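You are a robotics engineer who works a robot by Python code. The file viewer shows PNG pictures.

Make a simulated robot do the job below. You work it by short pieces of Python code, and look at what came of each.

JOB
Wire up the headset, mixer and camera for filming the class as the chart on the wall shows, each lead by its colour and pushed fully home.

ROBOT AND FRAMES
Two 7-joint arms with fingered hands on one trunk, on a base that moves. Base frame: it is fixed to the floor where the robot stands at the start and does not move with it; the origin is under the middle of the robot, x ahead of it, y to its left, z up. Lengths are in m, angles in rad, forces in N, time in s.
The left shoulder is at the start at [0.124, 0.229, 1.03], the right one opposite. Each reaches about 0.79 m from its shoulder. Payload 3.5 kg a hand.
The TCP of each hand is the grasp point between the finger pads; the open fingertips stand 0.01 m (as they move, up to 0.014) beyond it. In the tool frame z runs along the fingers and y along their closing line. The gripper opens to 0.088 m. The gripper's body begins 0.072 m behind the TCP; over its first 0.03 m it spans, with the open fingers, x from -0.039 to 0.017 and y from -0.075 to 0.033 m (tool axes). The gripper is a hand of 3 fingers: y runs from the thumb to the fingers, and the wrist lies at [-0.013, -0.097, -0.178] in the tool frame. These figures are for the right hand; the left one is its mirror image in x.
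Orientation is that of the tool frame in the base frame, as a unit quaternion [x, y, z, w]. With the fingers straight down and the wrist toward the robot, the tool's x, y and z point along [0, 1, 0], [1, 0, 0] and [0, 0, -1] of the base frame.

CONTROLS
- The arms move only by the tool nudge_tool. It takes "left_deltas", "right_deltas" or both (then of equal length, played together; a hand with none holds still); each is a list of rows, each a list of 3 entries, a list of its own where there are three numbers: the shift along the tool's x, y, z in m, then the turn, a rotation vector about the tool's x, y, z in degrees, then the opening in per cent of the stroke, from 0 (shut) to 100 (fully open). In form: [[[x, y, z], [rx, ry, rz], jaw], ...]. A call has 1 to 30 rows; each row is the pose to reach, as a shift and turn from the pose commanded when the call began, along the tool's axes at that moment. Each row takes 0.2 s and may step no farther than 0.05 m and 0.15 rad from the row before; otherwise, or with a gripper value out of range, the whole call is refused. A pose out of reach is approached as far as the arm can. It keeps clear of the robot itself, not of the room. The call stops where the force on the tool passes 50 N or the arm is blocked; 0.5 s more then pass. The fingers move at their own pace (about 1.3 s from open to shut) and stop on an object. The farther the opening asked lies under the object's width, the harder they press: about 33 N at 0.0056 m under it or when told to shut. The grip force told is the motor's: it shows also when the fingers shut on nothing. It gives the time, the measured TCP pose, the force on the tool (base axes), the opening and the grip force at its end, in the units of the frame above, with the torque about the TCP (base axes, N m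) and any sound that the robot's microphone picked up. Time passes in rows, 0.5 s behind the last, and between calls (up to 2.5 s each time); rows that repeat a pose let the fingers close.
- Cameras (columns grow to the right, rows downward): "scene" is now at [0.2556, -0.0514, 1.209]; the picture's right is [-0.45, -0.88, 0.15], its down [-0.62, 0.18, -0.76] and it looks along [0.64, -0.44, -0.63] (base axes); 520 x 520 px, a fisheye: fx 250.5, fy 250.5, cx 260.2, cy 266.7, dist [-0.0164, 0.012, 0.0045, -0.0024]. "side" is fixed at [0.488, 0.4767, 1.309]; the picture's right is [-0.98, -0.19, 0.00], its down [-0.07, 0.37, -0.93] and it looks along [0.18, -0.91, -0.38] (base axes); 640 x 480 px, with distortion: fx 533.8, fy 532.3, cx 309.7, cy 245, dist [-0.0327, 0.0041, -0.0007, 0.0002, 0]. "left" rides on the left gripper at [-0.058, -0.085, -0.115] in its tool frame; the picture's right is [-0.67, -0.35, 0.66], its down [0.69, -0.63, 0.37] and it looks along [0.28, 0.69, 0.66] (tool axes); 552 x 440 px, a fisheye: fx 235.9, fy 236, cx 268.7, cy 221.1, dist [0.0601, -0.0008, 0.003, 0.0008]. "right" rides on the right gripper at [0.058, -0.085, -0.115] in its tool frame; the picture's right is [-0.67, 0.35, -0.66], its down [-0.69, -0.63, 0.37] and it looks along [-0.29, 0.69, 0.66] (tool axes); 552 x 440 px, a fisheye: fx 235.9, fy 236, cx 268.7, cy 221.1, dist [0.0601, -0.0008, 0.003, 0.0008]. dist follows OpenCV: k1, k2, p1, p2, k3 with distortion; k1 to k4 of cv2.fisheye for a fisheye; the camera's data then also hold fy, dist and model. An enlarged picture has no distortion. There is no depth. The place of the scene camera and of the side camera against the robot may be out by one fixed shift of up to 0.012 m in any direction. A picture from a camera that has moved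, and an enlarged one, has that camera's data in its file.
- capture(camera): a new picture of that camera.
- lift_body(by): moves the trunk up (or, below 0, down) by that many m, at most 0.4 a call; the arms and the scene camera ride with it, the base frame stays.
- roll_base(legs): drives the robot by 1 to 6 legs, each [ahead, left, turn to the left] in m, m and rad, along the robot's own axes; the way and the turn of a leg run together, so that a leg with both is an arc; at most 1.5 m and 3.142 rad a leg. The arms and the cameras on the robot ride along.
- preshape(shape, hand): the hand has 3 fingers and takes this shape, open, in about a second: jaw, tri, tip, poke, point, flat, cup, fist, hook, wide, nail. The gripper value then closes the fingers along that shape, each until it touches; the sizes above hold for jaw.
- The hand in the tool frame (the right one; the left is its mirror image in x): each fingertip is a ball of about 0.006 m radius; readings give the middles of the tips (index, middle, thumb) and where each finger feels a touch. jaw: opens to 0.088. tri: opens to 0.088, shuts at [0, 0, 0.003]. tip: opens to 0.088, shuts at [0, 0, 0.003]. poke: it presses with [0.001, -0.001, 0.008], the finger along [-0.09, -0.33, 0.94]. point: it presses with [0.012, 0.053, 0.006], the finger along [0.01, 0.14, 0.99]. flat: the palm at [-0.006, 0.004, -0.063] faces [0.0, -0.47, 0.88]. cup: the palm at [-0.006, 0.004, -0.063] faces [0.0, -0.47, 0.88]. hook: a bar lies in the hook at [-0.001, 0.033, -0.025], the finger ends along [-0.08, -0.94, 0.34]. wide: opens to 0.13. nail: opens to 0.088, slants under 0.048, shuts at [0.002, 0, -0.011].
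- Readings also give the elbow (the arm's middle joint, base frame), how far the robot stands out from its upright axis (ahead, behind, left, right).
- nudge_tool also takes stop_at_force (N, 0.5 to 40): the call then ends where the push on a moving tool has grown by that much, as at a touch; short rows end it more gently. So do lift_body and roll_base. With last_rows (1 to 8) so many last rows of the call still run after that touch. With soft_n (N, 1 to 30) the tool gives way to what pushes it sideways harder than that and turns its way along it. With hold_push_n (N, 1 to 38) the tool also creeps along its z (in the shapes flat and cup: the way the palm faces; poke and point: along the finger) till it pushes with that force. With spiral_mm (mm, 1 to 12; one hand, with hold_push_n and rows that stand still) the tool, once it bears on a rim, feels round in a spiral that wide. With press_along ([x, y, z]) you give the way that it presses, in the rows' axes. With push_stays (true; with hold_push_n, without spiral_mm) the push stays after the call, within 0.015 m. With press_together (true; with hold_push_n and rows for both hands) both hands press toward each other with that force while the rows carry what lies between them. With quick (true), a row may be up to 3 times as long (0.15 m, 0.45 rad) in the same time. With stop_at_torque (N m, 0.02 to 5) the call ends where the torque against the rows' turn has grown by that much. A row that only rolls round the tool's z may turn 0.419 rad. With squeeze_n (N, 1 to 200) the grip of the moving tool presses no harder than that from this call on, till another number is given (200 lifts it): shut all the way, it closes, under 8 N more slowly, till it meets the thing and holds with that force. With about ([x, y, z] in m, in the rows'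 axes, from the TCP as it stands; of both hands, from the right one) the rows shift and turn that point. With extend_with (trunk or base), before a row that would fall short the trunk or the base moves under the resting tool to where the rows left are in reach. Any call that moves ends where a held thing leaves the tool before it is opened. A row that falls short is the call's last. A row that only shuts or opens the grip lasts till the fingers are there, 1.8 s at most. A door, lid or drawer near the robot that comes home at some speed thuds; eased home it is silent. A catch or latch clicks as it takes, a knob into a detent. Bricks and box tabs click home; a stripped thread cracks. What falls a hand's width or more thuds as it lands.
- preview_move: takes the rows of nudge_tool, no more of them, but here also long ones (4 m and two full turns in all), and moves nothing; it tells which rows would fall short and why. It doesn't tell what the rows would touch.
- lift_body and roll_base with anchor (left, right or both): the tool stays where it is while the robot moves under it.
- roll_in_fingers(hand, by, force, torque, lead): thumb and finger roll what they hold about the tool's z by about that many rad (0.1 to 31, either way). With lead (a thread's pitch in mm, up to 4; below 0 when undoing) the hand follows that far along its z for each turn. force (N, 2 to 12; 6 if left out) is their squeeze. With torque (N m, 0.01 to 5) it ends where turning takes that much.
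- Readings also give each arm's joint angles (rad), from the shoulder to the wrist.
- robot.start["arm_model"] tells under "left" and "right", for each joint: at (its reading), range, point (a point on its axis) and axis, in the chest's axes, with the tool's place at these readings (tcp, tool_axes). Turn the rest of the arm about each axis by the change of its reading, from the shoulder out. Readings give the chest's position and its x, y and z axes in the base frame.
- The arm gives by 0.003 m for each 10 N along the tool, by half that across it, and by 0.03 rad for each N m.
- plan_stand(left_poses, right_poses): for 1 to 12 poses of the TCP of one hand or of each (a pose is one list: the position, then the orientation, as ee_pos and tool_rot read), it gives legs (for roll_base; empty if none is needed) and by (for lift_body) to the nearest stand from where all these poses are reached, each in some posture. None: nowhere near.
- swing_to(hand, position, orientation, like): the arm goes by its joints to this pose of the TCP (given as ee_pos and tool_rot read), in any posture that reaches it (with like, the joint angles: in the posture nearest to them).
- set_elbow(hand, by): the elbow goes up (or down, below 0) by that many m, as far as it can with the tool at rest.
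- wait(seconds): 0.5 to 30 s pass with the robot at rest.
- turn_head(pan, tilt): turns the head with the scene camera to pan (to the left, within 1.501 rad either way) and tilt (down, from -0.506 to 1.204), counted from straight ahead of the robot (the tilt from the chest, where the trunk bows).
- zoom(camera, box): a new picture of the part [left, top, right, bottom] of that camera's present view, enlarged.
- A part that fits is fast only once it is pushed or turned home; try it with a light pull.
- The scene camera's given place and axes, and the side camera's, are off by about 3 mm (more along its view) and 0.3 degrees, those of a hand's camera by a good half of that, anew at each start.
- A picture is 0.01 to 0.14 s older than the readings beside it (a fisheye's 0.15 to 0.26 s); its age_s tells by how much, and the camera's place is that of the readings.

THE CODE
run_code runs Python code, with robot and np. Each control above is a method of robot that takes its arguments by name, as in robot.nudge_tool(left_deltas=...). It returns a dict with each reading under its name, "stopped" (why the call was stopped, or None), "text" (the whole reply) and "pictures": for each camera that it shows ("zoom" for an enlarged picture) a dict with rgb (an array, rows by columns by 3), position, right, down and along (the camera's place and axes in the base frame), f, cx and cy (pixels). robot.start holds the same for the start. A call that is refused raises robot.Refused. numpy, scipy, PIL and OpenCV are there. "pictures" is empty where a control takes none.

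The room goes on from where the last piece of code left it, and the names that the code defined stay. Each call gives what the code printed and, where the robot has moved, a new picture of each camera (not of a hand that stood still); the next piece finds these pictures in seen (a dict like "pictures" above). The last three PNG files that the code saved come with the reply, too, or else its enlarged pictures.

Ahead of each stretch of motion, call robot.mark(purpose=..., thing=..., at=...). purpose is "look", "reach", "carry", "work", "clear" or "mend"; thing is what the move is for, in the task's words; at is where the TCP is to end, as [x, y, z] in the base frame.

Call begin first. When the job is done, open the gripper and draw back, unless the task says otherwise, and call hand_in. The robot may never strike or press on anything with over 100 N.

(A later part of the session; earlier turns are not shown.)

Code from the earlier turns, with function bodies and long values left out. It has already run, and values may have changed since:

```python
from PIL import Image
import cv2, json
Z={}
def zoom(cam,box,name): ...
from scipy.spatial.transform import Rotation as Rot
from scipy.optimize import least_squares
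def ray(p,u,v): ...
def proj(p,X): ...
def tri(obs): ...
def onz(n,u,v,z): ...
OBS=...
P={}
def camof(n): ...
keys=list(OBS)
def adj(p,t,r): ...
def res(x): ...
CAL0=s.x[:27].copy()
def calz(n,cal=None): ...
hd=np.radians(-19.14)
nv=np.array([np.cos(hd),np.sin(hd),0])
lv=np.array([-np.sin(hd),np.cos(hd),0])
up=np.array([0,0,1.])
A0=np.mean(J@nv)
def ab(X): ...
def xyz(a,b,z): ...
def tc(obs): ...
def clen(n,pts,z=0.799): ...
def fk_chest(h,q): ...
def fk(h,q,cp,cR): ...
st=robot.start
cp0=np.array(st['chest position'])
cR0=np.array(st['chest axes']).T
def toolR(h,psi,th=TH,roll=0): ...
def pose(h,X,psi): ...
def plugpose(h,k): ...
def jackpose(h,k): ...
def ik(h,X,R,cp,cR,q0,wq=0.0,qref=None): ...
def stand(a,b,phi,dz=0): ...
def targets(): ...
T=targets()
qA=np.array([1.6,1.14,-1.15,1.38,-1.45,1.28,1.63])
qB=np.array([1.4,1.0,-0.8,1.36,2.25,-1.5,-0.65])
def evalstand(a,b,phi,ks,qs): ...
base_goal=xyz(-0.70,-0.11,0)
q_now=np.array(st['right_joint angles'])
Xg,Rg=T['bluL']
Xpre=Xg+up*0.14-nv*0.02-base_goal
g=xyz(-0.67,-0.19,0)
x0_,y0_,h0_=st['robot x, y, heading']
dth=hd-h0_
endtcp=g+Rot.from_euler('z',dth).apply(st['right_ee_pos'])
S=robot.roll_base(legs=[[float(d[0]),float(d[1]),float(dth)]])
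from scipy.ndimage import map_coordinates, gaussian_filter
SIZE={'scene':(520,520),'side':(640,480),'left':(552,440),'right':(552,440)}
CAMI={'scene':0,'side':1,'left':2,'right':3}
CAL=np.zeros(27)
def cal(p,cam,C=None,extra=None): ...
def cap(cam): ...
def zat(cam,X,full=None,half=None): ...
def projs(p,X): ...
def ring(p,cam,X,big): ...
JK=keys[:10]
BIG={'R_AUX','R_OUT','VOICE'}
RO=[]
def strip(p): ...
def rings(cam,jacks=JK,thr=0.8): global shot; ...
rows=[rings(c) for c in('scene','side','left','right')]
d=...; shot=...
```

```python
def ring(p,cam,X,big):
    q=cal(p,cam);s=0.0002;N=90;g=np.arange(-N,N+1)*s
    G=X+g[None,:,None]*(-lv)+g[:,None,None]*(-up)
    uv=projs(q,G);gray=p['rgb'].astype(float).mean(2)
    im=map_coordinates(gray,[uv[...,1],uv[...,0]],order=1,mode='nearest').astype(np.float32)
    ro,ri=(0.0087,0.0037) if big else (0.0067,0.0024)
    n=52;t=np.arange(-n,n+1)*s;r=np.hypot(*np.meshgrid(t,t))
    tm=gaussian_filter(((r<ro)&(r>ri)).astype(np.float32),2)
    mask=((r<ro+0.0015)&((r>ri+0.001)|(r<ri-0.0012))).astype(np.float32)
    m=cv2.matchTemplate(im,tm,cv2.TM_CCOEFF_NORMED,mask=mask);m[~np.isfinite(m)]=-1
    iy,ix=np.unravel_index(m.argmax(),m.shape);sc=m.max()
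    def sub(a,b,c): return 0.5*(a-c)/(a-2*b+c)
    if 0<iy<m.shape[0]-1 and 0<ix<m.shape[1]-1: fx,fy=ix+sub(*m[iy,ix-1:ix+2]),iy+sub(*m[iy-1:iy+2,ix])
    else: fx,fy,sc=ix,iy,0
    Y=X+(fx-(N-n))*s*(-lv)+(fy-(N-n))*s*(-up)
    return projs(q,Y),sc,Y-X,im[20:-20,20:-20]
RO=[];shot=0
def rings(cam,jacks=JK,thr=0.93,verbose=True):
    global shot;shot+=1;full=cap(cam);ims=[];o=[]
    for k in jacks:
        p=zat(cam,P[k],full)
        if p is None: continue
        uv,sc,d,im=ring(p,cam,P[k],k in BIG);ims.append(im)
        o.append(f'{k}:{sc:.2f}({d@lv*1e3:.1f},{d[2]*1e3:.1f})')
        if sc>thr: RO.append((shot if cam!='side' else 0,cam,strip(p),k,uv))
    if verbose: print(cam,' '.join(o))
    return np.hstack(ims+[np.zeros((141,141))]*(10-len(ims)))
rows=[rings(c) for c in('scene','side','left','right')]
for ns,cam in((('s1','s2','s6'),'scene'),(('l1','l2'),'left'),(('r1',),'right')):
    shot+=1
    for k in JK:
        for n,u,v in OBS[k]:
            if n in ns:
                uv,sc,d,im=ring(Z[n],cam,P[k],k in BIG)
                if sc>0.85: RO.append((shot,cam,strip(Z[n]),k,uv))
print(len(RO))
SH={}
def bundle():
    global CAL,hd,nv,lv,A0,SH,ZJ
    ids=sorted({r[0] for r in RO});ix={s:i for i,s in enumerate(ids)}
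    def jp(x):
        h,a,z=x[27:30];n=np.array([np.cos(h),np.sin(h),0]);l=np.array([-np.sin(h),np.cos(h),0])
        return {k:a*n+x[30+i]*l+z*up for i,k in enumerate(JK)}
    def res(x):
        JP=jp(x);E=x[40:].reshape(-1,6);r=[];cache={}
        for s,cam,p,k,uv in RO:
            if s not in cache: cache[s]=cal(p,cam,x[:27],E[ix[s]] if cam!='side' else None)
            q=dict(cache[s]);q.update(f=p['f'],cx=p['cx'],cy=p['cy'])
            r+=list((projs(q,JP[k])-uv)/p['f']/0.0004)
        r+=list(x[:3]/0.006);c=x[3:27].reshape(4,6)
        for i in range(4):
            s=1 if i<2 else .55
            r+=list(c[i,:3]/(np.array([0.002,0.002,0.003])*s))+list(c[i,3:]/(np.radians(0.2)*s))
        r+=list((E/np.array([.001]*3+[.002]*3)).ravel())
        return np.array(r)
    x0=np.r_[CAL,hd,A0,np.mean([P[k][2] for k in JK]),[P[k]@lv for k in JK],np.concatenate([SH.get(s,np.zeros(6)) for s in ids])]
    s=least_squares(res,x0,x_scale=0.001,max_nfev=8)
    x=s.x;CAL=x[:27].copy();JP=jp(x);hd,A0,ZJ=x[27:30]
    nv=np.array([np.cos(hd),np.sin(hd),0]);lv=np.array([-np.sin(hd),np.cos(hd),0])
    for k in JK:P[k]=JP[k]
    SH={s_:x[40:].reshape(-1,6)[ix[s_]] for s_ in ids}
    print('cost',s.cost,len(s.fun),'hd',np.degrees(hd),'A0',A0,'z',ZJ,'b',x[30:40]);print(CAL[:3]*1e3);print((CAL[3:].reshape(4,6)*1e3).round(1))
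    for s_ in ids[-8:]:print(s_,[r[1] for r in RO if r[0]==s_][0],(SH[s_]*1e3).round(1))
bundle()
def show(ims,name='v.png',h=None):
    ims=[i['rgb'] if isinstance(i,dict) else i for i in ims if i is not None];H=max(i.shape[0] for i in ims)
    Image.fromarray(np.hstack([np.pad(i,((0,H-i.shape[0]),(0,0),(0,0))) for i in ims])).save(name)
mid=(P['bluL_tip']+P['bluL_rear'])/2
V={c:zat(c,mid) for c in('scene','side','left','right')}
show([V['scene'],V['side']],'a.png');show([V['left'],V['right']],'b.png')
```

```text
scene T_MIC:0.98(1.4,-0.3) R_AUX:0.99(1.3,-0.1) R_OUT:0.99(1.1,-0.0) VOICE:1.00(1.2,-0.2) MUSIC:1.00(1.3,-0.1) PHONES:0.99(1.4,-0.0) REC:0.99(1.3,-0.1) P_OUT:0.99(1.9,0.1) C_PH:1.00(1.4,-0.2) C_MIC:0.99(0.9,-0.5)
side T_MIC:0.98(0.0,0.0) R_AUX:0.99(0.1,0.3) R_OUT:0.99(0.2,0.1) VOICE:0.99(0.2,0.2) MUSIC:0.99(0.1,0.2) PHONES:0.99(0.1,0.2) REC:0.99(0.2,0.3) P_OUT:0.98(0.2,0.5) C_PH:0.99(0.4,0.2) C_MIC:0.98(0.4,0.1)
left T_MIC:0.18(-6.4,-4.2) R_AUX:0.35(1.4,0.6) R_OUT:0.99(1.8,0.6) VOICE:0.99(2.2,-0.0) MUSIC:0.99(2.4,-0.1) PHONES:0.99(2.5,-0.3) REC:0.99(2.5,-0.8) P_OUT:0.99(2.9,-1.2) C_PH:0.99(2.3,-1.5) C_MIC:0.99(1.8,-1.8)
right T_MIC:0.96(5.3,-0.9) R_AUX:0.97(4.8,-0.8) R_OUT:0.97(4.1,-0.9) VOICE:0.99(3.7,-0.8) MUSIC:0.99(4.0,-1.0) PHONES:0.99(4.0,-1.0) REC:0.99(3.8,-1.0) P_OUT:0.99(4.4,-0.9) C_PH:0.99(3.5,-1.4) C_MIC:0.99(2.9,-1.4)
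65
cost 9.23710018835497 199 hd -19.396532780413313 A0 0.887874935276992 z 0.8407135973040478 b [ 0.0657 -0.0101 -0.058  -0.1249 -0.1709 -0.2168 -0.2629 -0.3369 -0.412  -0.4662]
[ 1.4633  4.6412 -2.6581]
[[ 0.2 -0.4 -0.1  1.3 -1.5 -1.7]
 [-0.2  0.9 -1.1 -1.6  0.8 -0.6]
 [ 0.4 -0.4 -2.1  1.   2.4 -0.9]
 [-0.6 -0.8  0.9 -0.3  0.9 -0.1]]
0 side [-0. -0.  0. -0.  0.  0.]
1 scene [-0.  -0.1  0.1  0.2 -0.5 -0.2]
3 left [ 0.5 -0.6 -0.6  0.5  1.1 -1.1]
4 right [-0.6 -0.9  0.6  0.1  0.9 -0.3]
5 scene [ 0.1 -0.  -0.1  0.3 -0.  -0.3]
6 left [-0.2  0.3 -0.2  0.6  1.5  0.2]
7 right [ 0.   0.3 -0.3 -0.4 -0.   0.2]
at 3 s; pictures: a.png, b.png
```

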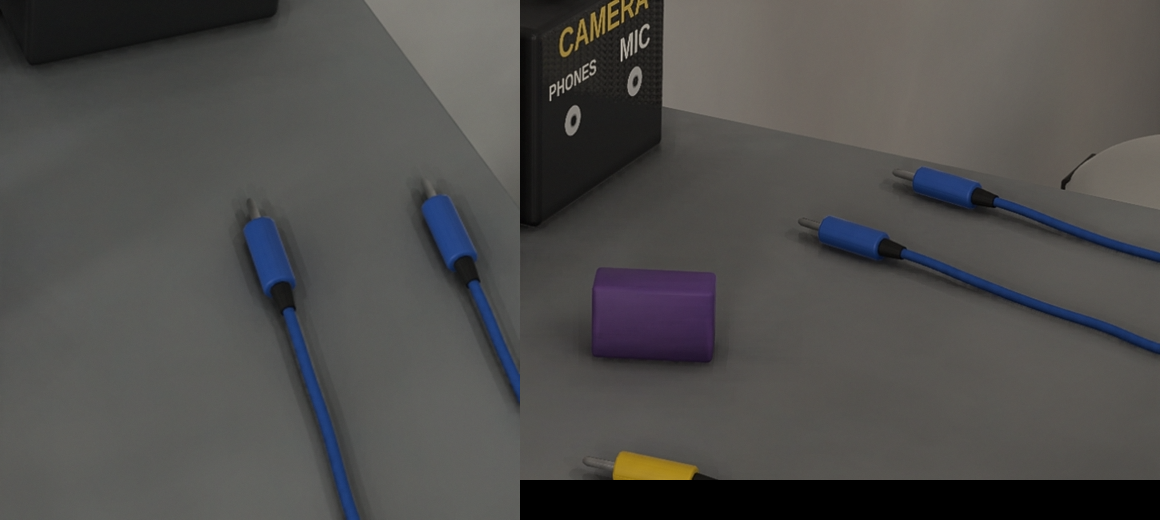

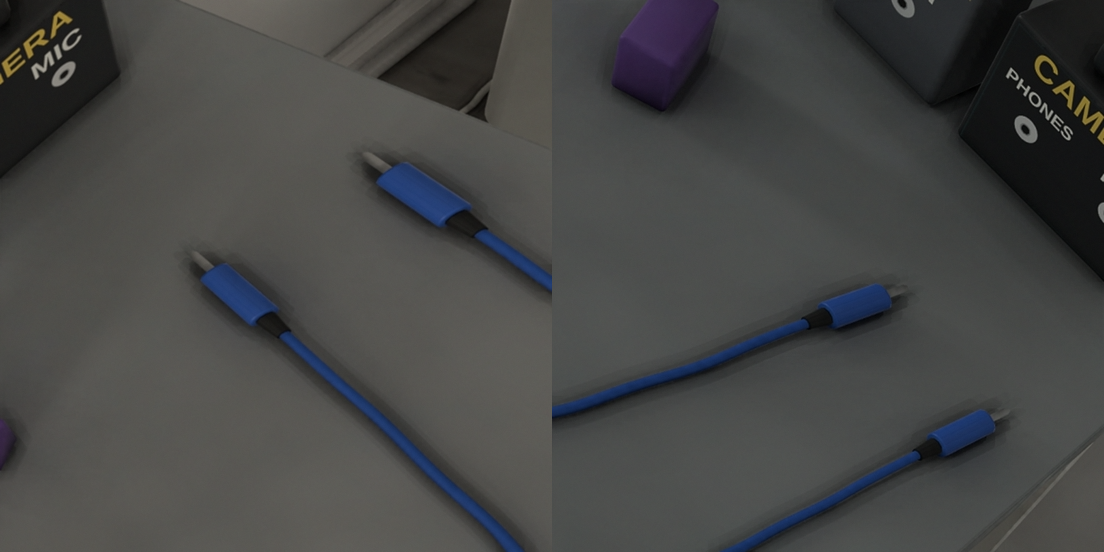

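```python
def tv(obs): return tri([(cal(p,p['cam']),u,v) for p,u,v in obs])
tip,e=tv([(V['scene'],250.5,200),(V['side'],799-520,221),(V['left'],192,252),(V['right'],906-552,290)]);print(ab(tip),e)
rear,e=tv([(V['scene'],288,309),(V['side'],903-520,253),(V['left'],284,335),(V['right'],806-552,323)]);print(ab(rear),e,np.linalg.norm(tip-rear))
P['bluL_tip'],P['bluL_rear']=tip,rear
tip2,e=tv([(V['scene'],427,180),(V['side'],893-520,174),(V['left'],364,155),(V['right'],1010-552,411)]);print(ab(tip2),e)
rear2,e=tv([(V['scene'],472,281),(V['side'],995-520,202),(V['left'],481,234),(V['right'],919-552,455)]);print(ab(rear2),e,np.linalg.norm(tip2-rear2))
P['bluR_tip'],P['bluR_rear']=tip2,rear2
def upd(r):
    global S;S=r;return r
def cur(h='right'): return np.array(S[h+'_ee_pos']),Rot.from_quat(S[h+'_tool_rot']).as_matrix()
def chest(): return np.array(S['chest position']),np.array(S['chest axes']).T
d=tip-rear;psi=np.arctan2(d[1],d[0]);print(np.degrees(psi-hd))
Rg=toolR('right',psi);Xg=rear+d/np.linalg.norm(d)*0.02
Xpre=Xg-Rg[:,2]*0.085
cp,cR=chest();q_now=np.array(S['right_joint angles'])
for q0 in([1.0,1.6,-0.7,1.9,2.2,-1.2,-0.6],[1.3,1.6,-1.0,1.9,2.3,-1.1,-0.7]):
    q,e=ik('right',Xpre,Rg,cp,cR,np.array(q0),0.002);print(q.round(2),e)
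    for t in np.linspace(0,1,11):
        p,R,pts=fk('right',q_now+(q-q_now)*t,cp,cR);print(round(t,1),ab(p).round(2),R[:,2].round(2),ab(pts[3]).round(2),ab(pts[5]).round(2))
def torows(wps,X0,R0):
    return [[[float(v) for v in R0.T@(X-X0)],[float(v) for v in np.degrees(Rot.from_matrix(R0.T@R).as_rotvec())],float(j)] for X,R,j in wps]
print(robot.preview_move(right_deltas=torows([(Xpre,Rg,40)],*cur()))['text'])
```

```text
[-0.095  -0.4364  0.8055] [0.8, 0.9, 1.5, 1.5]
[-0.1459 -0.4271  0.8063] [0.9, 0.6, 1.7, 1.1] 0.05171783802506853
[-0.1063 -0.506   0.8047] [1.4, 0.5, 2.0, 0.7]
[-0.1571 -0.4967  0.8057] [1.0, 0.7, 1.9, 1.2] 0.051667841417283346
-10.369592896027802
[ 1.2   1.55 -0.65  1.99  2.29 -1.24 -0.39] 1.2341356029622846e-06
0.0 [-0.37 -0.63  1.15] [ 0.  0. -1.] [-0.63 -0.71  1.11] [-0.47 -0.64  1.33]
0.1 [-0.35 -0.63  1.12] [ 0.    0.06 -1.  ] [-0.62 -0.72  1.08] [-0.44 -0.66  1.29]
0.2 [-0.32 -0.63  1.08] [ 0.01  0.1  -0.99] [-0.6  -0.72  1.05] [-0.41 -0.68  1.26]
0.3 [-0.29 -0.61  1.05] [ 0.01  0.13 -0.99] [-0.58 -0.73  1.03] [-0.37 -0.68  1.22]
0.4 [-0.26 -0.59  1.02] [ 0.01  0.14 -0.99] [-0.56 -0.73  1.01] [-0.34 -0.68  1.19]
0.5 [-0.24 -0.57  0.99] [ 0.02  0.14 -0.99] [-0.53 -0.73  1.  ] [-0.3  -0.66  1.16]
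0.6 [-0.21 -0.54  0.97] [ 0.03  0.11 -0.99] [-0.5  -0.73  1.  ] [-0.27 -0.64  1.13]
0.7 [-0.19 -0.5   0.94] [ 0.05  0.08 -1.  ] [-0.47 -0.72  1.  ] [-0.24 -0.61  1.11]
0.8 [-0.17 -0.47  0.92] [ 0.09  0.03 -1.  ] [-0.45 -0.71  1.  ] [-0.21 -0.58  1.09]
0.9 [-0.16 -0.45  0.91] [ 0.13 -0.04 -0.99] [-0.43 -0.71  1.01] [-0.2  -0.54  1.08]
1.0 [-0.14 -0.43  0.89] [ 0.18 -0.1  -0.98] [-0.41 -0.7   1.03] [-0.19 -0.52  1.07]
[ 1.43  1.63 -0.95  2.    2.33 -1.12 -0.48] 1.0585363483559076e-06
0.0 [-0.37 -0.63  1.15] [ 0.  0. -1.] [-0.63 -0.71  1.11] [-0.47 -0.64  1.33]
0.1 [-0.34 -0.63  1.11] [ 0.    0.07 -1.  ] [-0.62 -0.72  1.08] [-0.43 -0.66  1.29]
0.2 [-0.32 -0.62  1.08] [ 0.    0.13 -0.99] [-0.6  -0.72  1.05] [-0.4  -0.68  1.25]
0.3 [-0.28 -0.6   1.04] [ 0.    0.16 -0.99] [-0.57 -0.73  1.03] [-0.36 -0.68  1.21]
0.4 [-0.25 -0.57  1.01] [ 0.    0.17 -0.98] [-0.54 -0.73  1.02] [-0.32 -0.66  1.18]
0.5 [-0.23 -0.54  0.99] [ 0.01  0.16 -0.99] [-0.51 -0.73  1.01] [-0.28 -0.64  1.15]
0.6 [-0.2  -0.51  0.96] [ 0.02  0.13 -0.99] [-0.49 -0.72  1.01] [-0.25 -0.62  1.13]
0.7 [-0.18 -0.48  0.94] [ 0.04  0.09 -1.  ] [-0.46 -0.72  1.01] [-0.22 -0.59  1.11]
0.8 [-0.17 -0.45  0.92] [ 0.08  0.03 -1.  ] [-0.44 -0.71  1.02] [-0.2  -0.56  1.09]
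0.9 [-0.15 -0.44  0.91] [ 0.12 -0.03 -0.99] [-0.42 -0.7   1.04] [-0.19 -0.53  1.08]
1.0 [-0.14 -0.43  0.89] [ 0.18 -0.1  -0.98] [-0.41 -0.7   1.06] [-0.19 -0.52  1.07]
every row is in reach
right fingertips at the last pose, as now bent (base frame): [[0.58, -0.605, 0.885], [0.593, -0.611, 0.887], [0.535, -0.693, 0.887]]
at 3 s; pictures: scene, side
```

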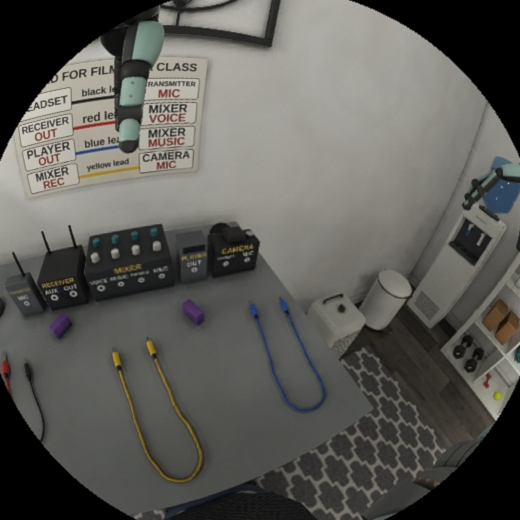

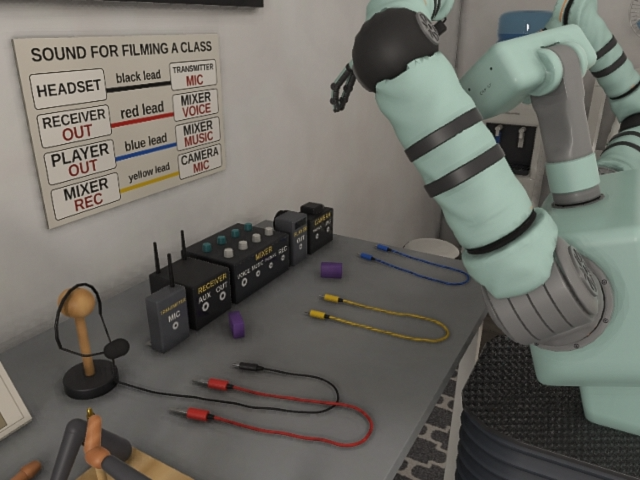

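```python
def L(v): return [float(x) for x in v]
robot.mark(purpose='reach',thing='blue lead',at=L(Xg))
upd(robot.swing_to(hand='right',position=L(Xpre),orientation=L(Rot.from_matrix(Rg).as_quat()),like=[1.2,1.55,-0.65,1.99,2.29,-1.24,-0.39]))
def rep(r=None):
    r=r or S;X,R=cur()
    f=np.array(r['right_force'])
    print('t',r['time_s'],'stopped',r['stopped'],'| abz',ab(X),'F(a,b,z)',np.array([f@nv,f@lv,f[2]]).round(1),'T',r['right_torque'],'gap',r['right_finger_gap'],'grip',r['right_grasp_force'])
    print('  q',r['right_joint angles'],'elbow',ab(np.array(r['right_elbow'])).round(2),'tips',r['right_fingertips'])
    known=('time_s','left_','right_ee','right_tool','right_force:','right_torque:','right_finger_gap','right_grasp','right_shape','right_fingertips','right_joint','right_elbow','trunk','robot x','stands','chest','head')
    for l in r['text'].split('\n'):
        if not l.startswith(known): print('  >',l)
print(S['text']);print(Xpre,Rot.from_matrix(Rg).as_quat())
rows=[rings(c) for c in('right','scene')]
bundle()
V={c:zat(c,mid) for c in('scene','side','right')}
show([V['scene'],V['side'],V['right']],'a.png')
```

```text
time_s: 7.1
left_ee_pos: [0.574, -0.4442, 1.1769]
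left_tool_rot: [0.814, 0.581, 0.0, -0.001]
left_force: [-0.8, 0.6, -0.3]
left_torque: [0.01, -0.02, -0.01]
left_finger_gap: 0.0876
left_grasp_force: 0.1
left_shape: jaw
left_fingertips: [[-0.0045, 0.049, 0.0026], [0.0087, 0.05, 0.0029], [0.0005, -0.0501, 0.0008]]
left_joint angles: [2.82, 0.723, -1.504, 1.463, 2.515, -1.977, 1.977]
left_elbow: [0.5121, -0.124, 1.2772]
right_ee_pos: [0.56, -0.6501, 0.8891]
right_tool_rot: [0.257, 0.961, -0.027, 0.102]
right_force: [-0.1, 0.0, 0.3]
right_torque: [-0.02, -0.02, 0.0]
right_finger_gap: 0.0876
right_grasp_force: 0.1
right_shape: jaw
right_fingertips: [[0.0058, 0.0487, 0.0017], [-0.0091, 0.0504, 0.0031], [0.001, -0.0509, 0.0006]]
right_joint angles: [1.161, 1.553, -0.618, 2.014, 2.264, -1.236, -0.372]
right_elbow: [0.2193, -0.8206, 1.0261]
trunk travel left (down, up): [-0.1, 0.355]
robot x, y, heading: [0.1505, -0.251, -0.333]
stands out: [0.545, 0.262, 0.301, 0.579]
chest position: [0.2161, -0.2763, 1.0166]
chest axes: [[0.8937, -0.3075, -0.3266], [0.3258, 0.9454, 0.0014], [0.3083, -0.1077, 0.9452]]
head pan, tilt: [-0.496, 0.394]
[ 0.56   -0.6504  0.8891] [ 0.2554  0.9612 -0.0268  0.101 ]
right T_MIC:0.97(-0.5,-1.2) R_AUX:0.98(0.2,-1.5) R_OUT:0.99(0.2,-1.5) VOICE:0.99(-0.1,-1.5) MUSIC:0.81(0.4,-1.6) PHONES:0.00(-6.8,7.6) REC:0.98(0.3,-1.7) P_OUT:0.16(0.2,-7.0) C_PH:0.58(0.2,-1.8) C_MIC:0.97(0.5,-1.9)
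scene T_MIC:0.98(-1.5,-0.1) R_AUX:0.99(-1.3,-0.2) R_OUT:0.99(-1.2,-0.1) VOICE:0.99(-1.1,-0.4) MUSIC:0.99(-1.0,-0.3) PHONES:0.99(-1.0,-0.5) REC:0.99(-0.9,-0.6) P_OUT:0.98(-0.7,-0.5) C_PH:0.99(-0.7,-0.7) C_MIC:0.99(-0.6,-0.8)
cost 11.79048367405482 243 hd -19.400455332348535 A0 0.8882153562567704 z 0.8395916499189554 b [ 0.0665 -0.0094 -0.0574 -0.1244 -0.1705 -0.2165 -0.2626 -0.3367 -0.4119 -0.4661]
[ 1.404   5.5993 -2.9345]
[[ 0.4 -0.4 -0.1  1.3 -1.6 -2. ]
 [-0.4  1.1 -1.6 -1.8  0.8 -0.7]
 [ 0.4 -0.1 -1.8  0.8  2.6 -0.7]
 [-0.5 -0.8  0.6 -0.7  0.5 -0.4]]
1 scene [ 0.1 -0.1  0.6  0.  -0.2 -0. ]
3 left [ 0.7 -0.6 -0.5  0.5  1.3 -1.1]
4 right [-0.7 -0.9  0.9 -0.3  0.8 -0.2]
5 scene [ 0.1  0.1  0.  -0.1 -0.  -0.1]
6 left [-0.3  0.5 -0.2  0.4  1.5  0.3]
7 right [-0.2  0.2 -0.1 -0.5 -0.5  0.4]
8 right [ 0.4  0.  -0.6 -0.   0.2 -0.7]
9 scene [-0.  -0.1 -0.7  0.5 -0.3 -0.5]
at 7 s; pictures: scene, right, side, a.png
```

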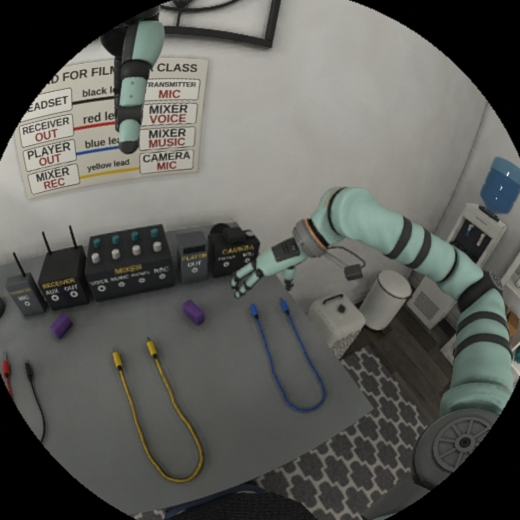

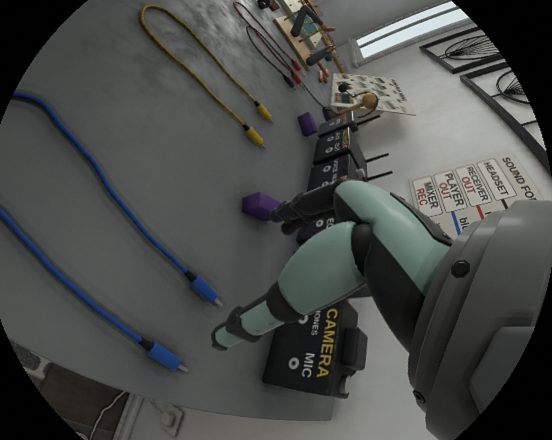

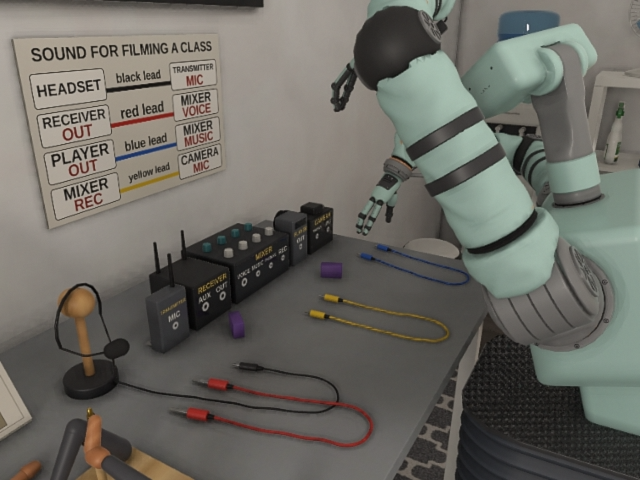

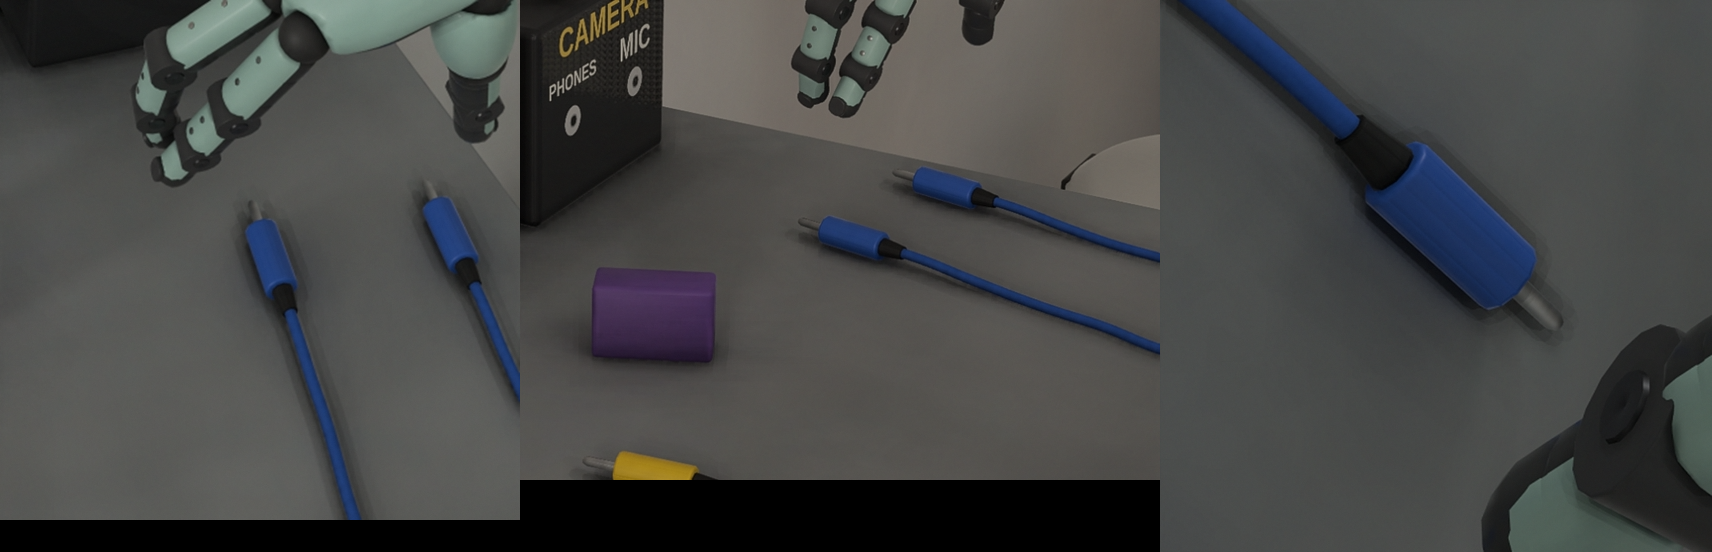

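```python
from scipy.optimize import minimize
from scipy.spatial import ConvexHull
DIM={'s':dict(Lp=0.014,rp=0.00175,Lb=0.028,rb=0.007,Lr=0.010),'b':dict(Lp=0.028,rp=0.0032,Lb=0.028,rb=0.009,Lr=0.011)}
def dirv(psi,el): return np.array([np.cos(psi)*np.cos(el),np.sin(psi)*np.cos(el),np.sin(el)])
def circ(C,d,r,n=48):
    e1=np.cross(d,up);e1/=np.linalg.norm(e1);e2=np.cross(d,e1);t=np.linspace(0,2*np.pi,n,endpoint=False)
    return C+r*(np.cos(t)[:,None]*e1+np.sin(t)[:,None]*e2)
def hull(q,C0,C1,d,r0,r1):
    uv=projs(q,np.r_[circ(C0,d,r0),circ(C1,d,r1)]);return uv[ConvexHull(uv).vertices]
def overlay(p,F,d,D,extra=(),gain=1.6,crop=None,scale=1):
    q=cal(p,p['cam'],extra=p.get('fix'));im=(p['rgb'].astype(float)*gain).clip(0,255).astype(np.uint8)
    o=np.zeros(2)
    if crop:
        c=projs(q,F);o=np.round(c-crop);M=np.array([[scale,0,-o[0]*scale],[0,scale,-o[1]*scale]],float)
        im=cv2.warpAffine(im,M,(int(2*crop*scale),int(2*crop*scale)),flags=cv2.INTER_CUBIC)
    im=im.copy()
    def T(uv): return np.round((uv-o)*scale*16).astype(np.int32)
    for h in(hull(q,F,F-d*D['Lb'],d,D['rb'],D['rb']),hull(q,F,F+d*D['Lp'],d,D['rp'],D['rp']),hull(q,F-d*D['Lb'],F-d*(D['Lb']+D['Lr']),d,0.0042,0.0028)):
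        cv2.polylines(im,[T(h)],True,(0,255,0),1,cv2.LINE_AA,4)
    for X in extra: cv2.circle(im,tuple(int(v) for v in T(projs(q,X))),40,(255,0,255),1,cv2.LINE_AA,4)
    return im
def colmask(p,col):
    a=p['rgb'].astype(float)+1;R_,G_,B_=a[...,0],a[...,1],a[...,2];s=a.sum(2)+15
    if col=='blu': m=((B_-R_)/s-0.03)/0.25
    if col=='yel': m=(((R_+G_)/2-B_)/s-0.05)/0.25
    if col=='red': m=((R_-G_)/s-0.04)/0.3
    if col=='blk': m=(np.median(s)*0.85-s)/(np.median(s)*0.35)
    return gaussian_filter(m.clip(0,1),1.0)
def edges(p,col,F,d,D,W=0.0025,n=90):
    q=cal(p,p['cam'],extra=p.get('fix'));m=p.setdefault('m'+col,colmask(p,col))
    h=hull(q,F,F-d*D['Lb'],d,D['rb'],D['rb']);h2=np.r_[h,h[:1]];sl=np.r_[0,np.cumsum(np.linalg.norm(np.diff(h2,axis=0),axis=1))]
    ppm=q['f']/((F-q['position'])@q['along']);w=W*ppm;out=[]
    for s_ in np.linspace(0,sl[-1],n,endpoint=False):
        i=np.searchsorted(sl,s_,side='right')-1;t=(h2[i+1]-h2[i])/(sl[i+1]-sl[i]);c=h2[i]+t*(s_-sl[i]);nn=np.array([t[1],-t[0]])
        ts=np.linspace(-w,w,41);v=map_coordinates(m,[c[1]+ts*nn[1],c[0]+ts*nn[0]],order=1)
        if v[:5].mean()>0.6 and v[-5:].mean()<0.3:
            mid_=(v[:5].mean()+v[-5:].mean())/2;j=np.where(v>mid_)[0][-1]
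            if j<40: out.append(c+nn*(ts[j]+(ts[1]-ts[0])*(v[j]-mid_)/(v[j]-v[j+1])))
    return np.array(out).reshape(-1,2)
def sdist(h,pts):
    t=np.roll(h,-1,0)-h;nn=np.c_[t[:,1],-t[:,0]]/np.linalg.norm(t,axis=1)[:,None]
    return ((pts[:,None,:]-h[None])*nn[None]).sum(2).max(1)
def fitplug(views,col,F,d,D,free=False,Ws=(0.004,0.0025,0.0015),sig=None,prior=None,pts=()):
    D=dict(D);x=np.r_[F,np.arctan2(d[1],d[0]),np.arcsin(d[2]/np.linalg.norm(d)),D['Lb'],D['rb'],np.zeros(3*len(views))];x00=x.copy()
    sig=sig or {'right':0.0004,'scene':0.001,'side':0.001,'left':0.002}
    Q=[cal(p,p['cam'],extra=p.get('fix')) for p in views]
    for W in Ws:
        D['Lb'],D['rb']=x[5:7]
        E=[edges(p,col,x[:3]+x[7+3*i:10+3*i],dirv(*x[3:5]),D,W) for i,p in enumerate(views)]
        def f(x):
            r=[];d=dirv(*x[3:5])
            for i,(p,q,e) in enumerate(zip(views,Q,E)):
                F=x[:3]+x[7+3*i:10+3*i];ppm=q['f']/((F-q['position'])@q['along'])
                if len(e):
                    s_=sdist(hull(q,F,F-d*x[5],d,x[6],x[6]),e)/ppm/0.0003
                    r+=list(np.sign(s_)*np.sqrt(np.log1p(s_**2)))
                r+=list(x[7+3*i:10+3*i]/sig[p['cam']])
                for (pp,s0,u,v) in pts:
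                    if pp is p: r+=list((projs(q,F+d*s0)-[u,v])/ppm/0.0002)
            r+=list((x[5:7]-x00[5:7])/(0.01 if free else 1e-5))
            r+=list((x[3:5]-x00[3:5])/0.5)
            if prior: r+=list(prior(x[:3],d))
            return np.array(r)
        x=least_squares(f,x,x_scale=np.r_[[.001]*3,.02,.02,.001,.001,[.001]*3*len(views)],diff_step=None,max_nfev=25).x
    D['Lb'],D['rb']=x[5:7];d=dirv(*x[3:5]);off=x[7:].reshape(-1,3)
    print('F abz',ab(x[:3]),'yaw',round(np.degrees(x[3]-hd),1),'el',round(np.degrees(x[4]),1),'Lb,rb',x[5:7],'n',[len(e) for e in E],'off',[(np.array([o@nv,o@lv,o[2]])*1e3).round(1).tolist() for o in off])
    return x[:3],d,D,off
d=(tip-rear)/np.linalg.norm(tip-rear)
views=[V['right'],V['scene'],V['side']]
F,d,D,off=fitplug(views,'blu',tip-d*0.014,d,DIM['s'],free=True)
show([overlay(p,F+o,d,D,crop=c,scale=500/2/c) for p,o,c in zip(views,off,(230,100,100))],'a.png')
```

```text
F abz [-0.109  -0.4336  0.8053] yaw -9.6 el -0.2 Lb,rb [0.0274 0.0059] n [79, 78, 80] off [[-0.1, -0.0, -0.1], [0.1, 0.2, 0.3], [0.5, 0.1, 0.0]]
at 7 s; pictures: a.png
```

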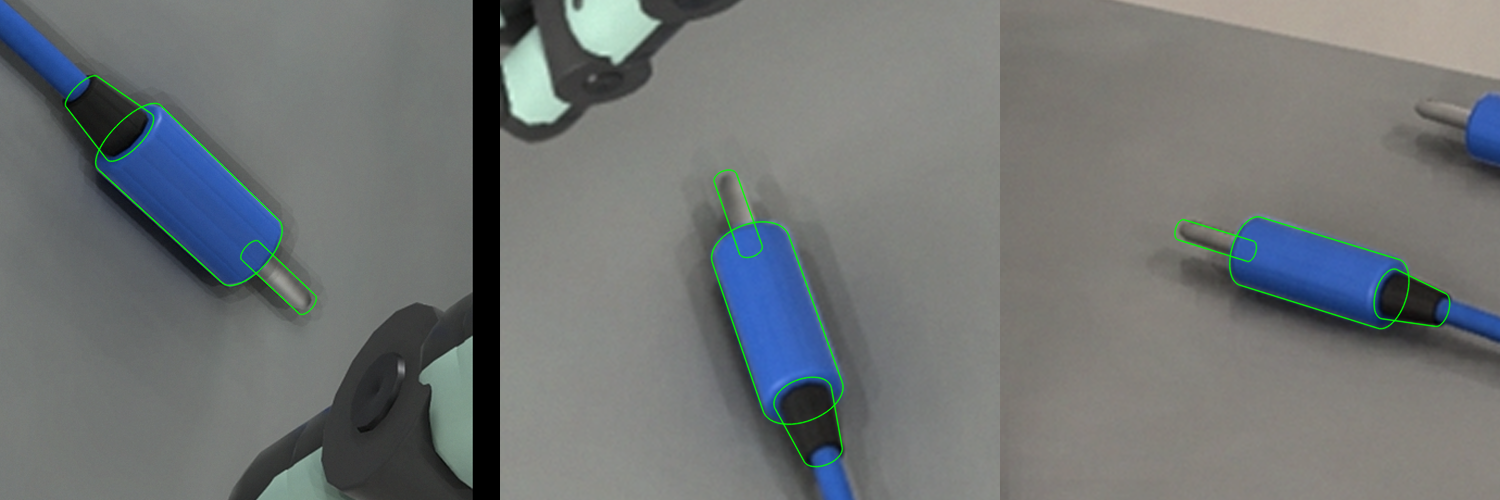

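```python
from scipy.spatial.transform import Slerp
DIM['s'].update(Lb=0.0274,rb=0.0059)
TH=np.radians(8)
def toolR(h,psi,th=None,roll=0):
    th=TH if th is None else th
    f=np.array([np.cos(psi),np.sin(psi),0]);l=np.array([-np.sin(psi),np.cos(psi),0])
    z=-up*np.cos(th)+f*np.sin(th);y=l if h=='right' else -l
    return Rot.from_rotvec(f*roll).as_matrix()@np.c_[np.cross(y,z),y,z]
CMD=[Xpre.copy(),Rg.copy(),100.0]
def path(pts,R1,j1,v=0.14,rspan=(0,1),jspan=(0,1),blend=0.03,nmin=3):
    X0,R0,j0=CMD;Q=np.array([X0]+list(pts))
    seg=np.linalg.norm(np.diff(Q,axis=0),axis=1);dense=[Q[0]]
    for i in range(1,len(Q)-1):
        r=min(blend,seg[i-1]*0.5,seg[i]*0.5);a=Q[i]+(Q[i-1]-Q[i])*r/seg[i-1];b=Q[i]+(Q[i+1]-Q[i])*r/seg[i]
        for t in np.linspace(0,1,12): dense.append((1-t)**2*a+2*t*(1-t)*Q[i]+t*t*b)
    dense.append(Q[-1]);dense=np.array(dense);sl=np.r_[0,np.cumsum(np.linalg.norm(np.diff(dense,axis=0),axis=1)+1e-9)]
    ang=np.linalg.norm(Rot.from_matrix(R0.T@R1).as_rotvec())
    n=int(min(30,max(nmin,np.ceil(sl[-1]/(v*0.2)),np.ceil(ang/0.075/(rspan[1]-rspan[0])))))
    sp=Slerp([0,1],Rot.from_matrix([R0,R1]));w=[]
    for k in range(1,n+1):
        t=k/n;u=0.5-0.5*np.cos(np.pi*t)
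        X=np.array([np.interp(u*sl[-1],sl,dense[:,i]) for i in range(3)])
        ur=np.clip((u-rspan[0])/(rspan[1]-rspan[0]),0,1);uj=np.clip((u-jspan[0])/(jspan[1]-jspan[0]),0,1)
        w.append((X,sp(ur).as_matrix(),j0+(j1-j0)*uj))
    return w
def run(w,quiet=False,**kw):
    r=upd(robot.nudge_tool(right_deltas=torows(w,CMD[0],CMD[1]),**kw))
    if r['stopped'] or 'hold_push_n' in kw or 'soft_n' in kw:
        X,R=cur();CMD[:]=[X,R,w[-1][2]]
    else: CMD[:]=[w[-1][0].copy(),w[-1][1].copy(),w[-1][2]]
    if not quiet:
        rep(r);X,R=cur();print('  meas-cmd mm',(np.array([(X-CMD[0])@nv,(X-CMD[0])@lv,(X-CMD[0])[2]])*1e3).round(1),'deg',np.degrees(Rot.from_matrix(CMD[1].T@R).as_rotvec()).round(2))
    return r
def prev(w): print('preview:',robot.preview_move(right_deltas=torows(w,CMD[0],CMD[1]))['text'].split('\n')[0])
ZT=0.7995
def grasp_pose(F,d,back=0.0185,zc=None):
    psi=np.arctan2(d[1],d[0]);R=toolR('right',psi);X=F-dirv(psi,0)*back
    X[2]=ZT+0.0100 if zc is None else zc
    return X,R
Xg,Rg=grasp_pose(F,d)
robot.mark(purpose='reach',thing='blue lead',at=L(Xg))
run(path([Xg+up*0.006],Rg,30,v=0.06,jspan=(0,0.7),rspan=(0,0.7)))
V={c:zat(c,F-d*0.012) for c in('scene','side','right')}
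show([overlay(V[c],F,d,D) for c in('right','scene','side')],'a.png')
```

```text
t 9.0 stopped None | abz [-0.1283 -0.4304  0.8158] F(a,b,z) [-1.5 -0.2 -0.3] T [-0.04, 0.03, -0.01] gap 0.0246 grip 0.1
  q [1.066, 1.419, -0.675, 1.894, 2.192, -1.21, -0.487] elbow [-0.39 -0.69  0.98] tips [[0.0046, 0.0168, 0.0028], [-0.0088, 0.0176, 0.004], [-0.0002, -0.0171, 0.0021]]
  > right joints allow a turn about the tool's z of: [2.094, -3.84]
  meas-cmd mm [-1.1  0.1  0.3] deg [-0.07 -0.04 -0.01]
at 9 s; pictures: scene, right, side, a.png
```

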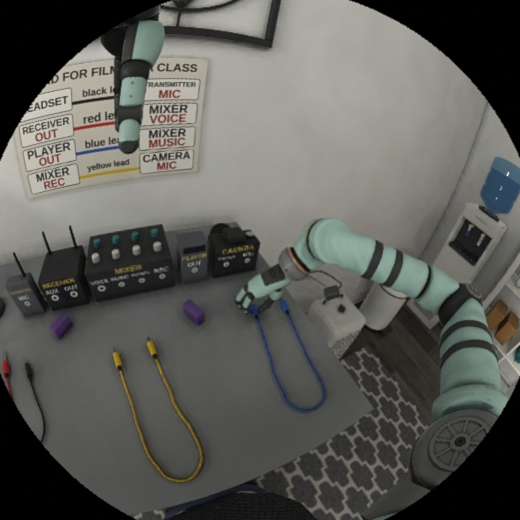

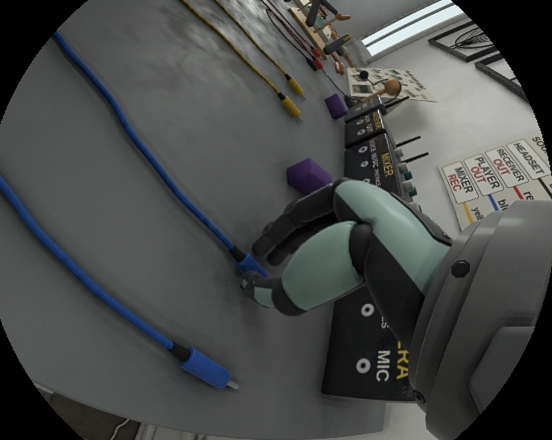

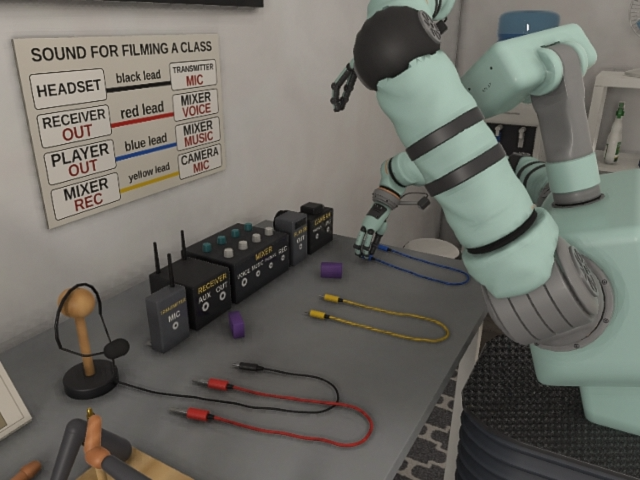

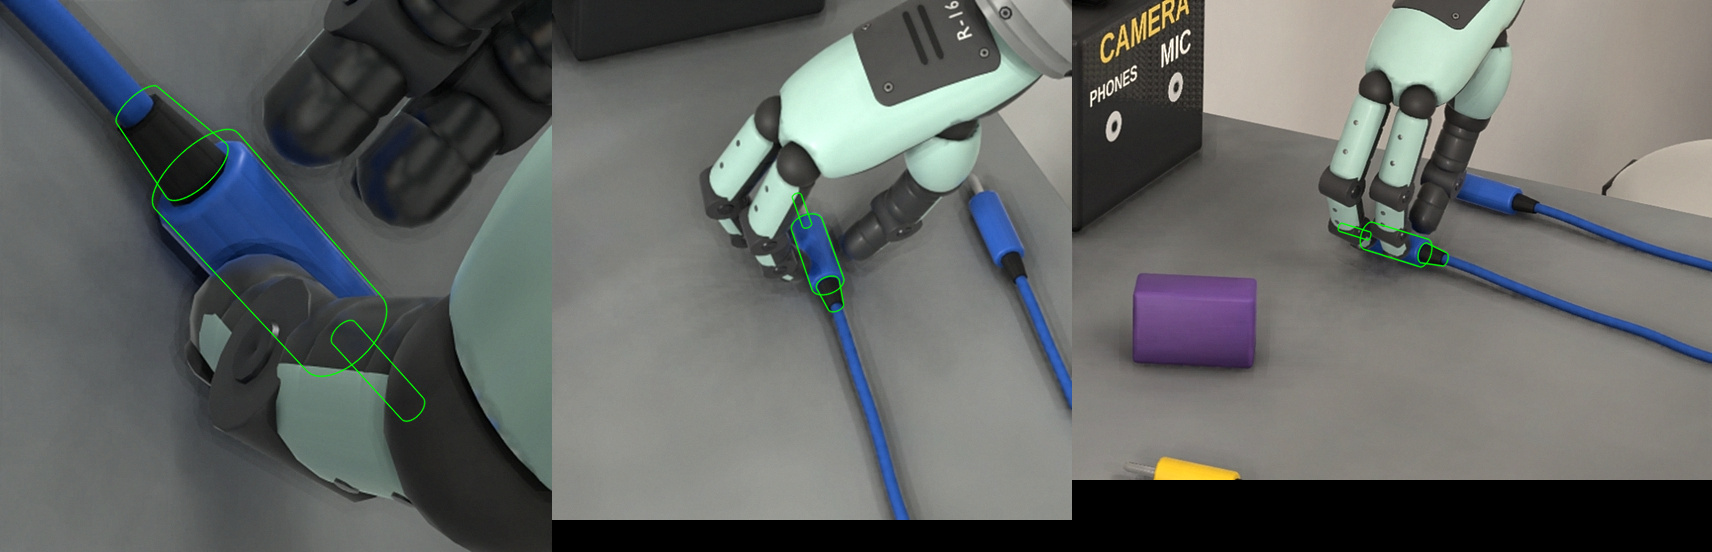

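```python
X0,R0,j0=CMD
w=[(X0-up*0.001*k,R0,j0) for k in range(1,11)]
run(w,stop_at_force=3)
```

```text
t 11.0 stopped stopped in row 8 (right hand): the force on the tool changed by as much as was asked; the commanded pose now lies on the row's line, as far along as the tool got | abz [-0.1274 -0.4315  0.8103] F(a,b,z) [-0.6 -0.9  0.2] T [0.02, -0.01, 0.02] gap 0.0264 grip 0.1
  q [1.058, 1.414, -0.677, 1.894, 2.183, -1.203, -0.494] elbow [-0.39 -0.69  0.98] tips [[0.0048, 0.0187, 0.0032], [-0.0089, 0.0191, 0.0028], [-0.0003, -0.0205, 0.0026]]
  > right joints allow a turn about the tool's z of: [2.094, -3.84]
  > stopped in row 8 (right hand): the force on the tool changed by as much as was asked; the commanded pose now lies on the row's line, as far along as the tool got
  meas-cmd mm [0. 0. 0.] deg [0. 0. 0.]
at 11 s; pictures: scene, right, side
```

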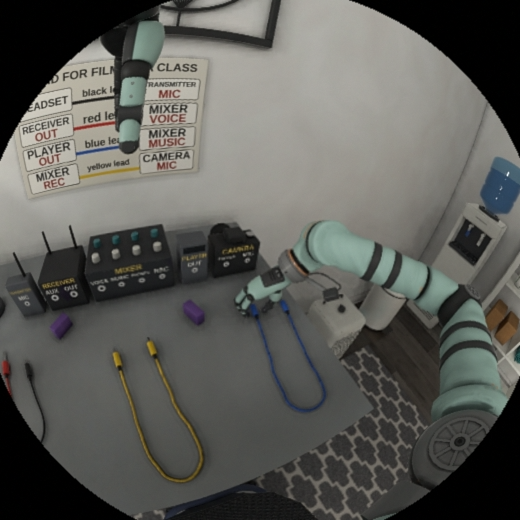

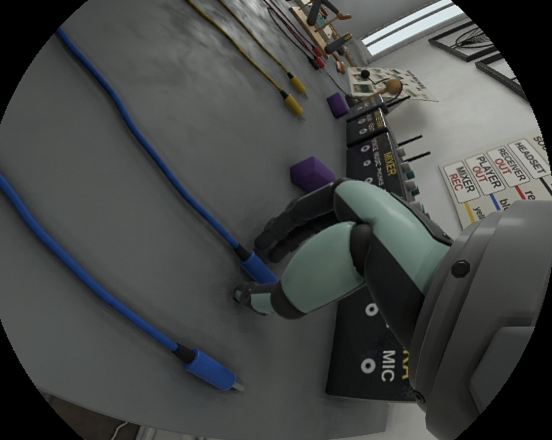

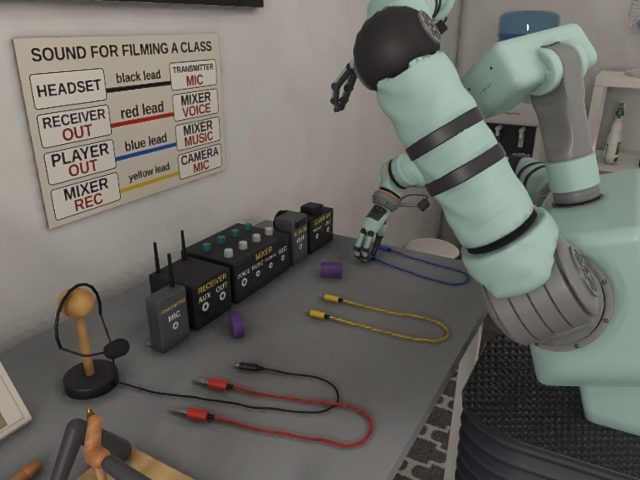

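```python
CMD[:]=[np.r_[X0[:2],CMD[0][2]],R0,j0]
def run(w,quiet=False,**kw):
    X0,R0=CMD[0].copy(),CMD[1].copy()
    r=upd(robot.nudge_tool(right_deltas=torows(w,X0,R0),**kw));X,R=cur()
    if 'hold_push_n' in kw or 'soft_n' in kw: CMD[:]=[X,R,w[-1][2]]
    elif r['stopped']:
        Q=[(X0,R0,CMD[2])]+list(w);best=None
        for (A,Ra,ja),(B,Rb,jb) in zip(Q[:-1],Q[1:]):
            t=np.clip((X-A)@(B-A)/max((B-A)@(B-A),1e-12),0,1);Y=A+t*(B-A);e=np.linalg.norm(X-Y)
            if best is None or e<best[0]: best=(e,Y,Slerp([0,1],Rot.from_matrix([Ra,Rb]))(t).as_matrix(),jb)
        CMD[:]=list(best[1:])
    else: CMD[:]=[w[-1][0].copy(),w[-1][1].copy(),w[-1][2]]
    if not quiet:
        rep(r);print('  meas-cmd mm',(np.array([(X-CMD[0])@nv,(X-CMD[0])@lv,(X-CMD[0])[2]])*1e3).round(1),'deg',np.degrees(Rot.from_matrix(CMD[1].T@R).as_rotvec()).round(2))
    return r
X0,R0,j0=CMD
run([(X0,R0,0),(X0,R0,0)])
V={c:zat(c,F-d*0.012) for c in('scene','side','right')}
show([overlay(V[c],F,d,D,crop=cr,scale=250/cr) for c,cr in(('right',260),('scene',110),('side',110))],'a.png')
```

```text
t 12.5 stopped None | abz [-0.1281 -0.4299  0.8158] F(a,b,z) [0.2 2.3 7.9] T [-0.01, 0.07, -0.03] gap 0.0053 grip 31.0
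  q [1.063, 1.417, -0.674, 1.894, 2.187, -1.204, -0.49] elbow [-0.39 -0.69  0.98] tips [[0.0052, 0.004, 0.0023], [-0.0043, 0.0082, 0.0031], [-0.0007, -0.0042, -0.0001]]
  > right_mean force: [0.17, 0.18, 1.44]
  > right_touch: [[0.0068, 0.0031, 0.0066], [-0.0014, 0.0048, 0.0088], [0.0005, -0.005, 0.0065]]
  > right joints allow a turn about the tool's z of: [2.094, -3.84]
  meas-cmd mm [-1.   0.6  5.5] deg [-0.14 -0.37  0.14]
at 13 s; pictures: scene, right, side, a.png
```

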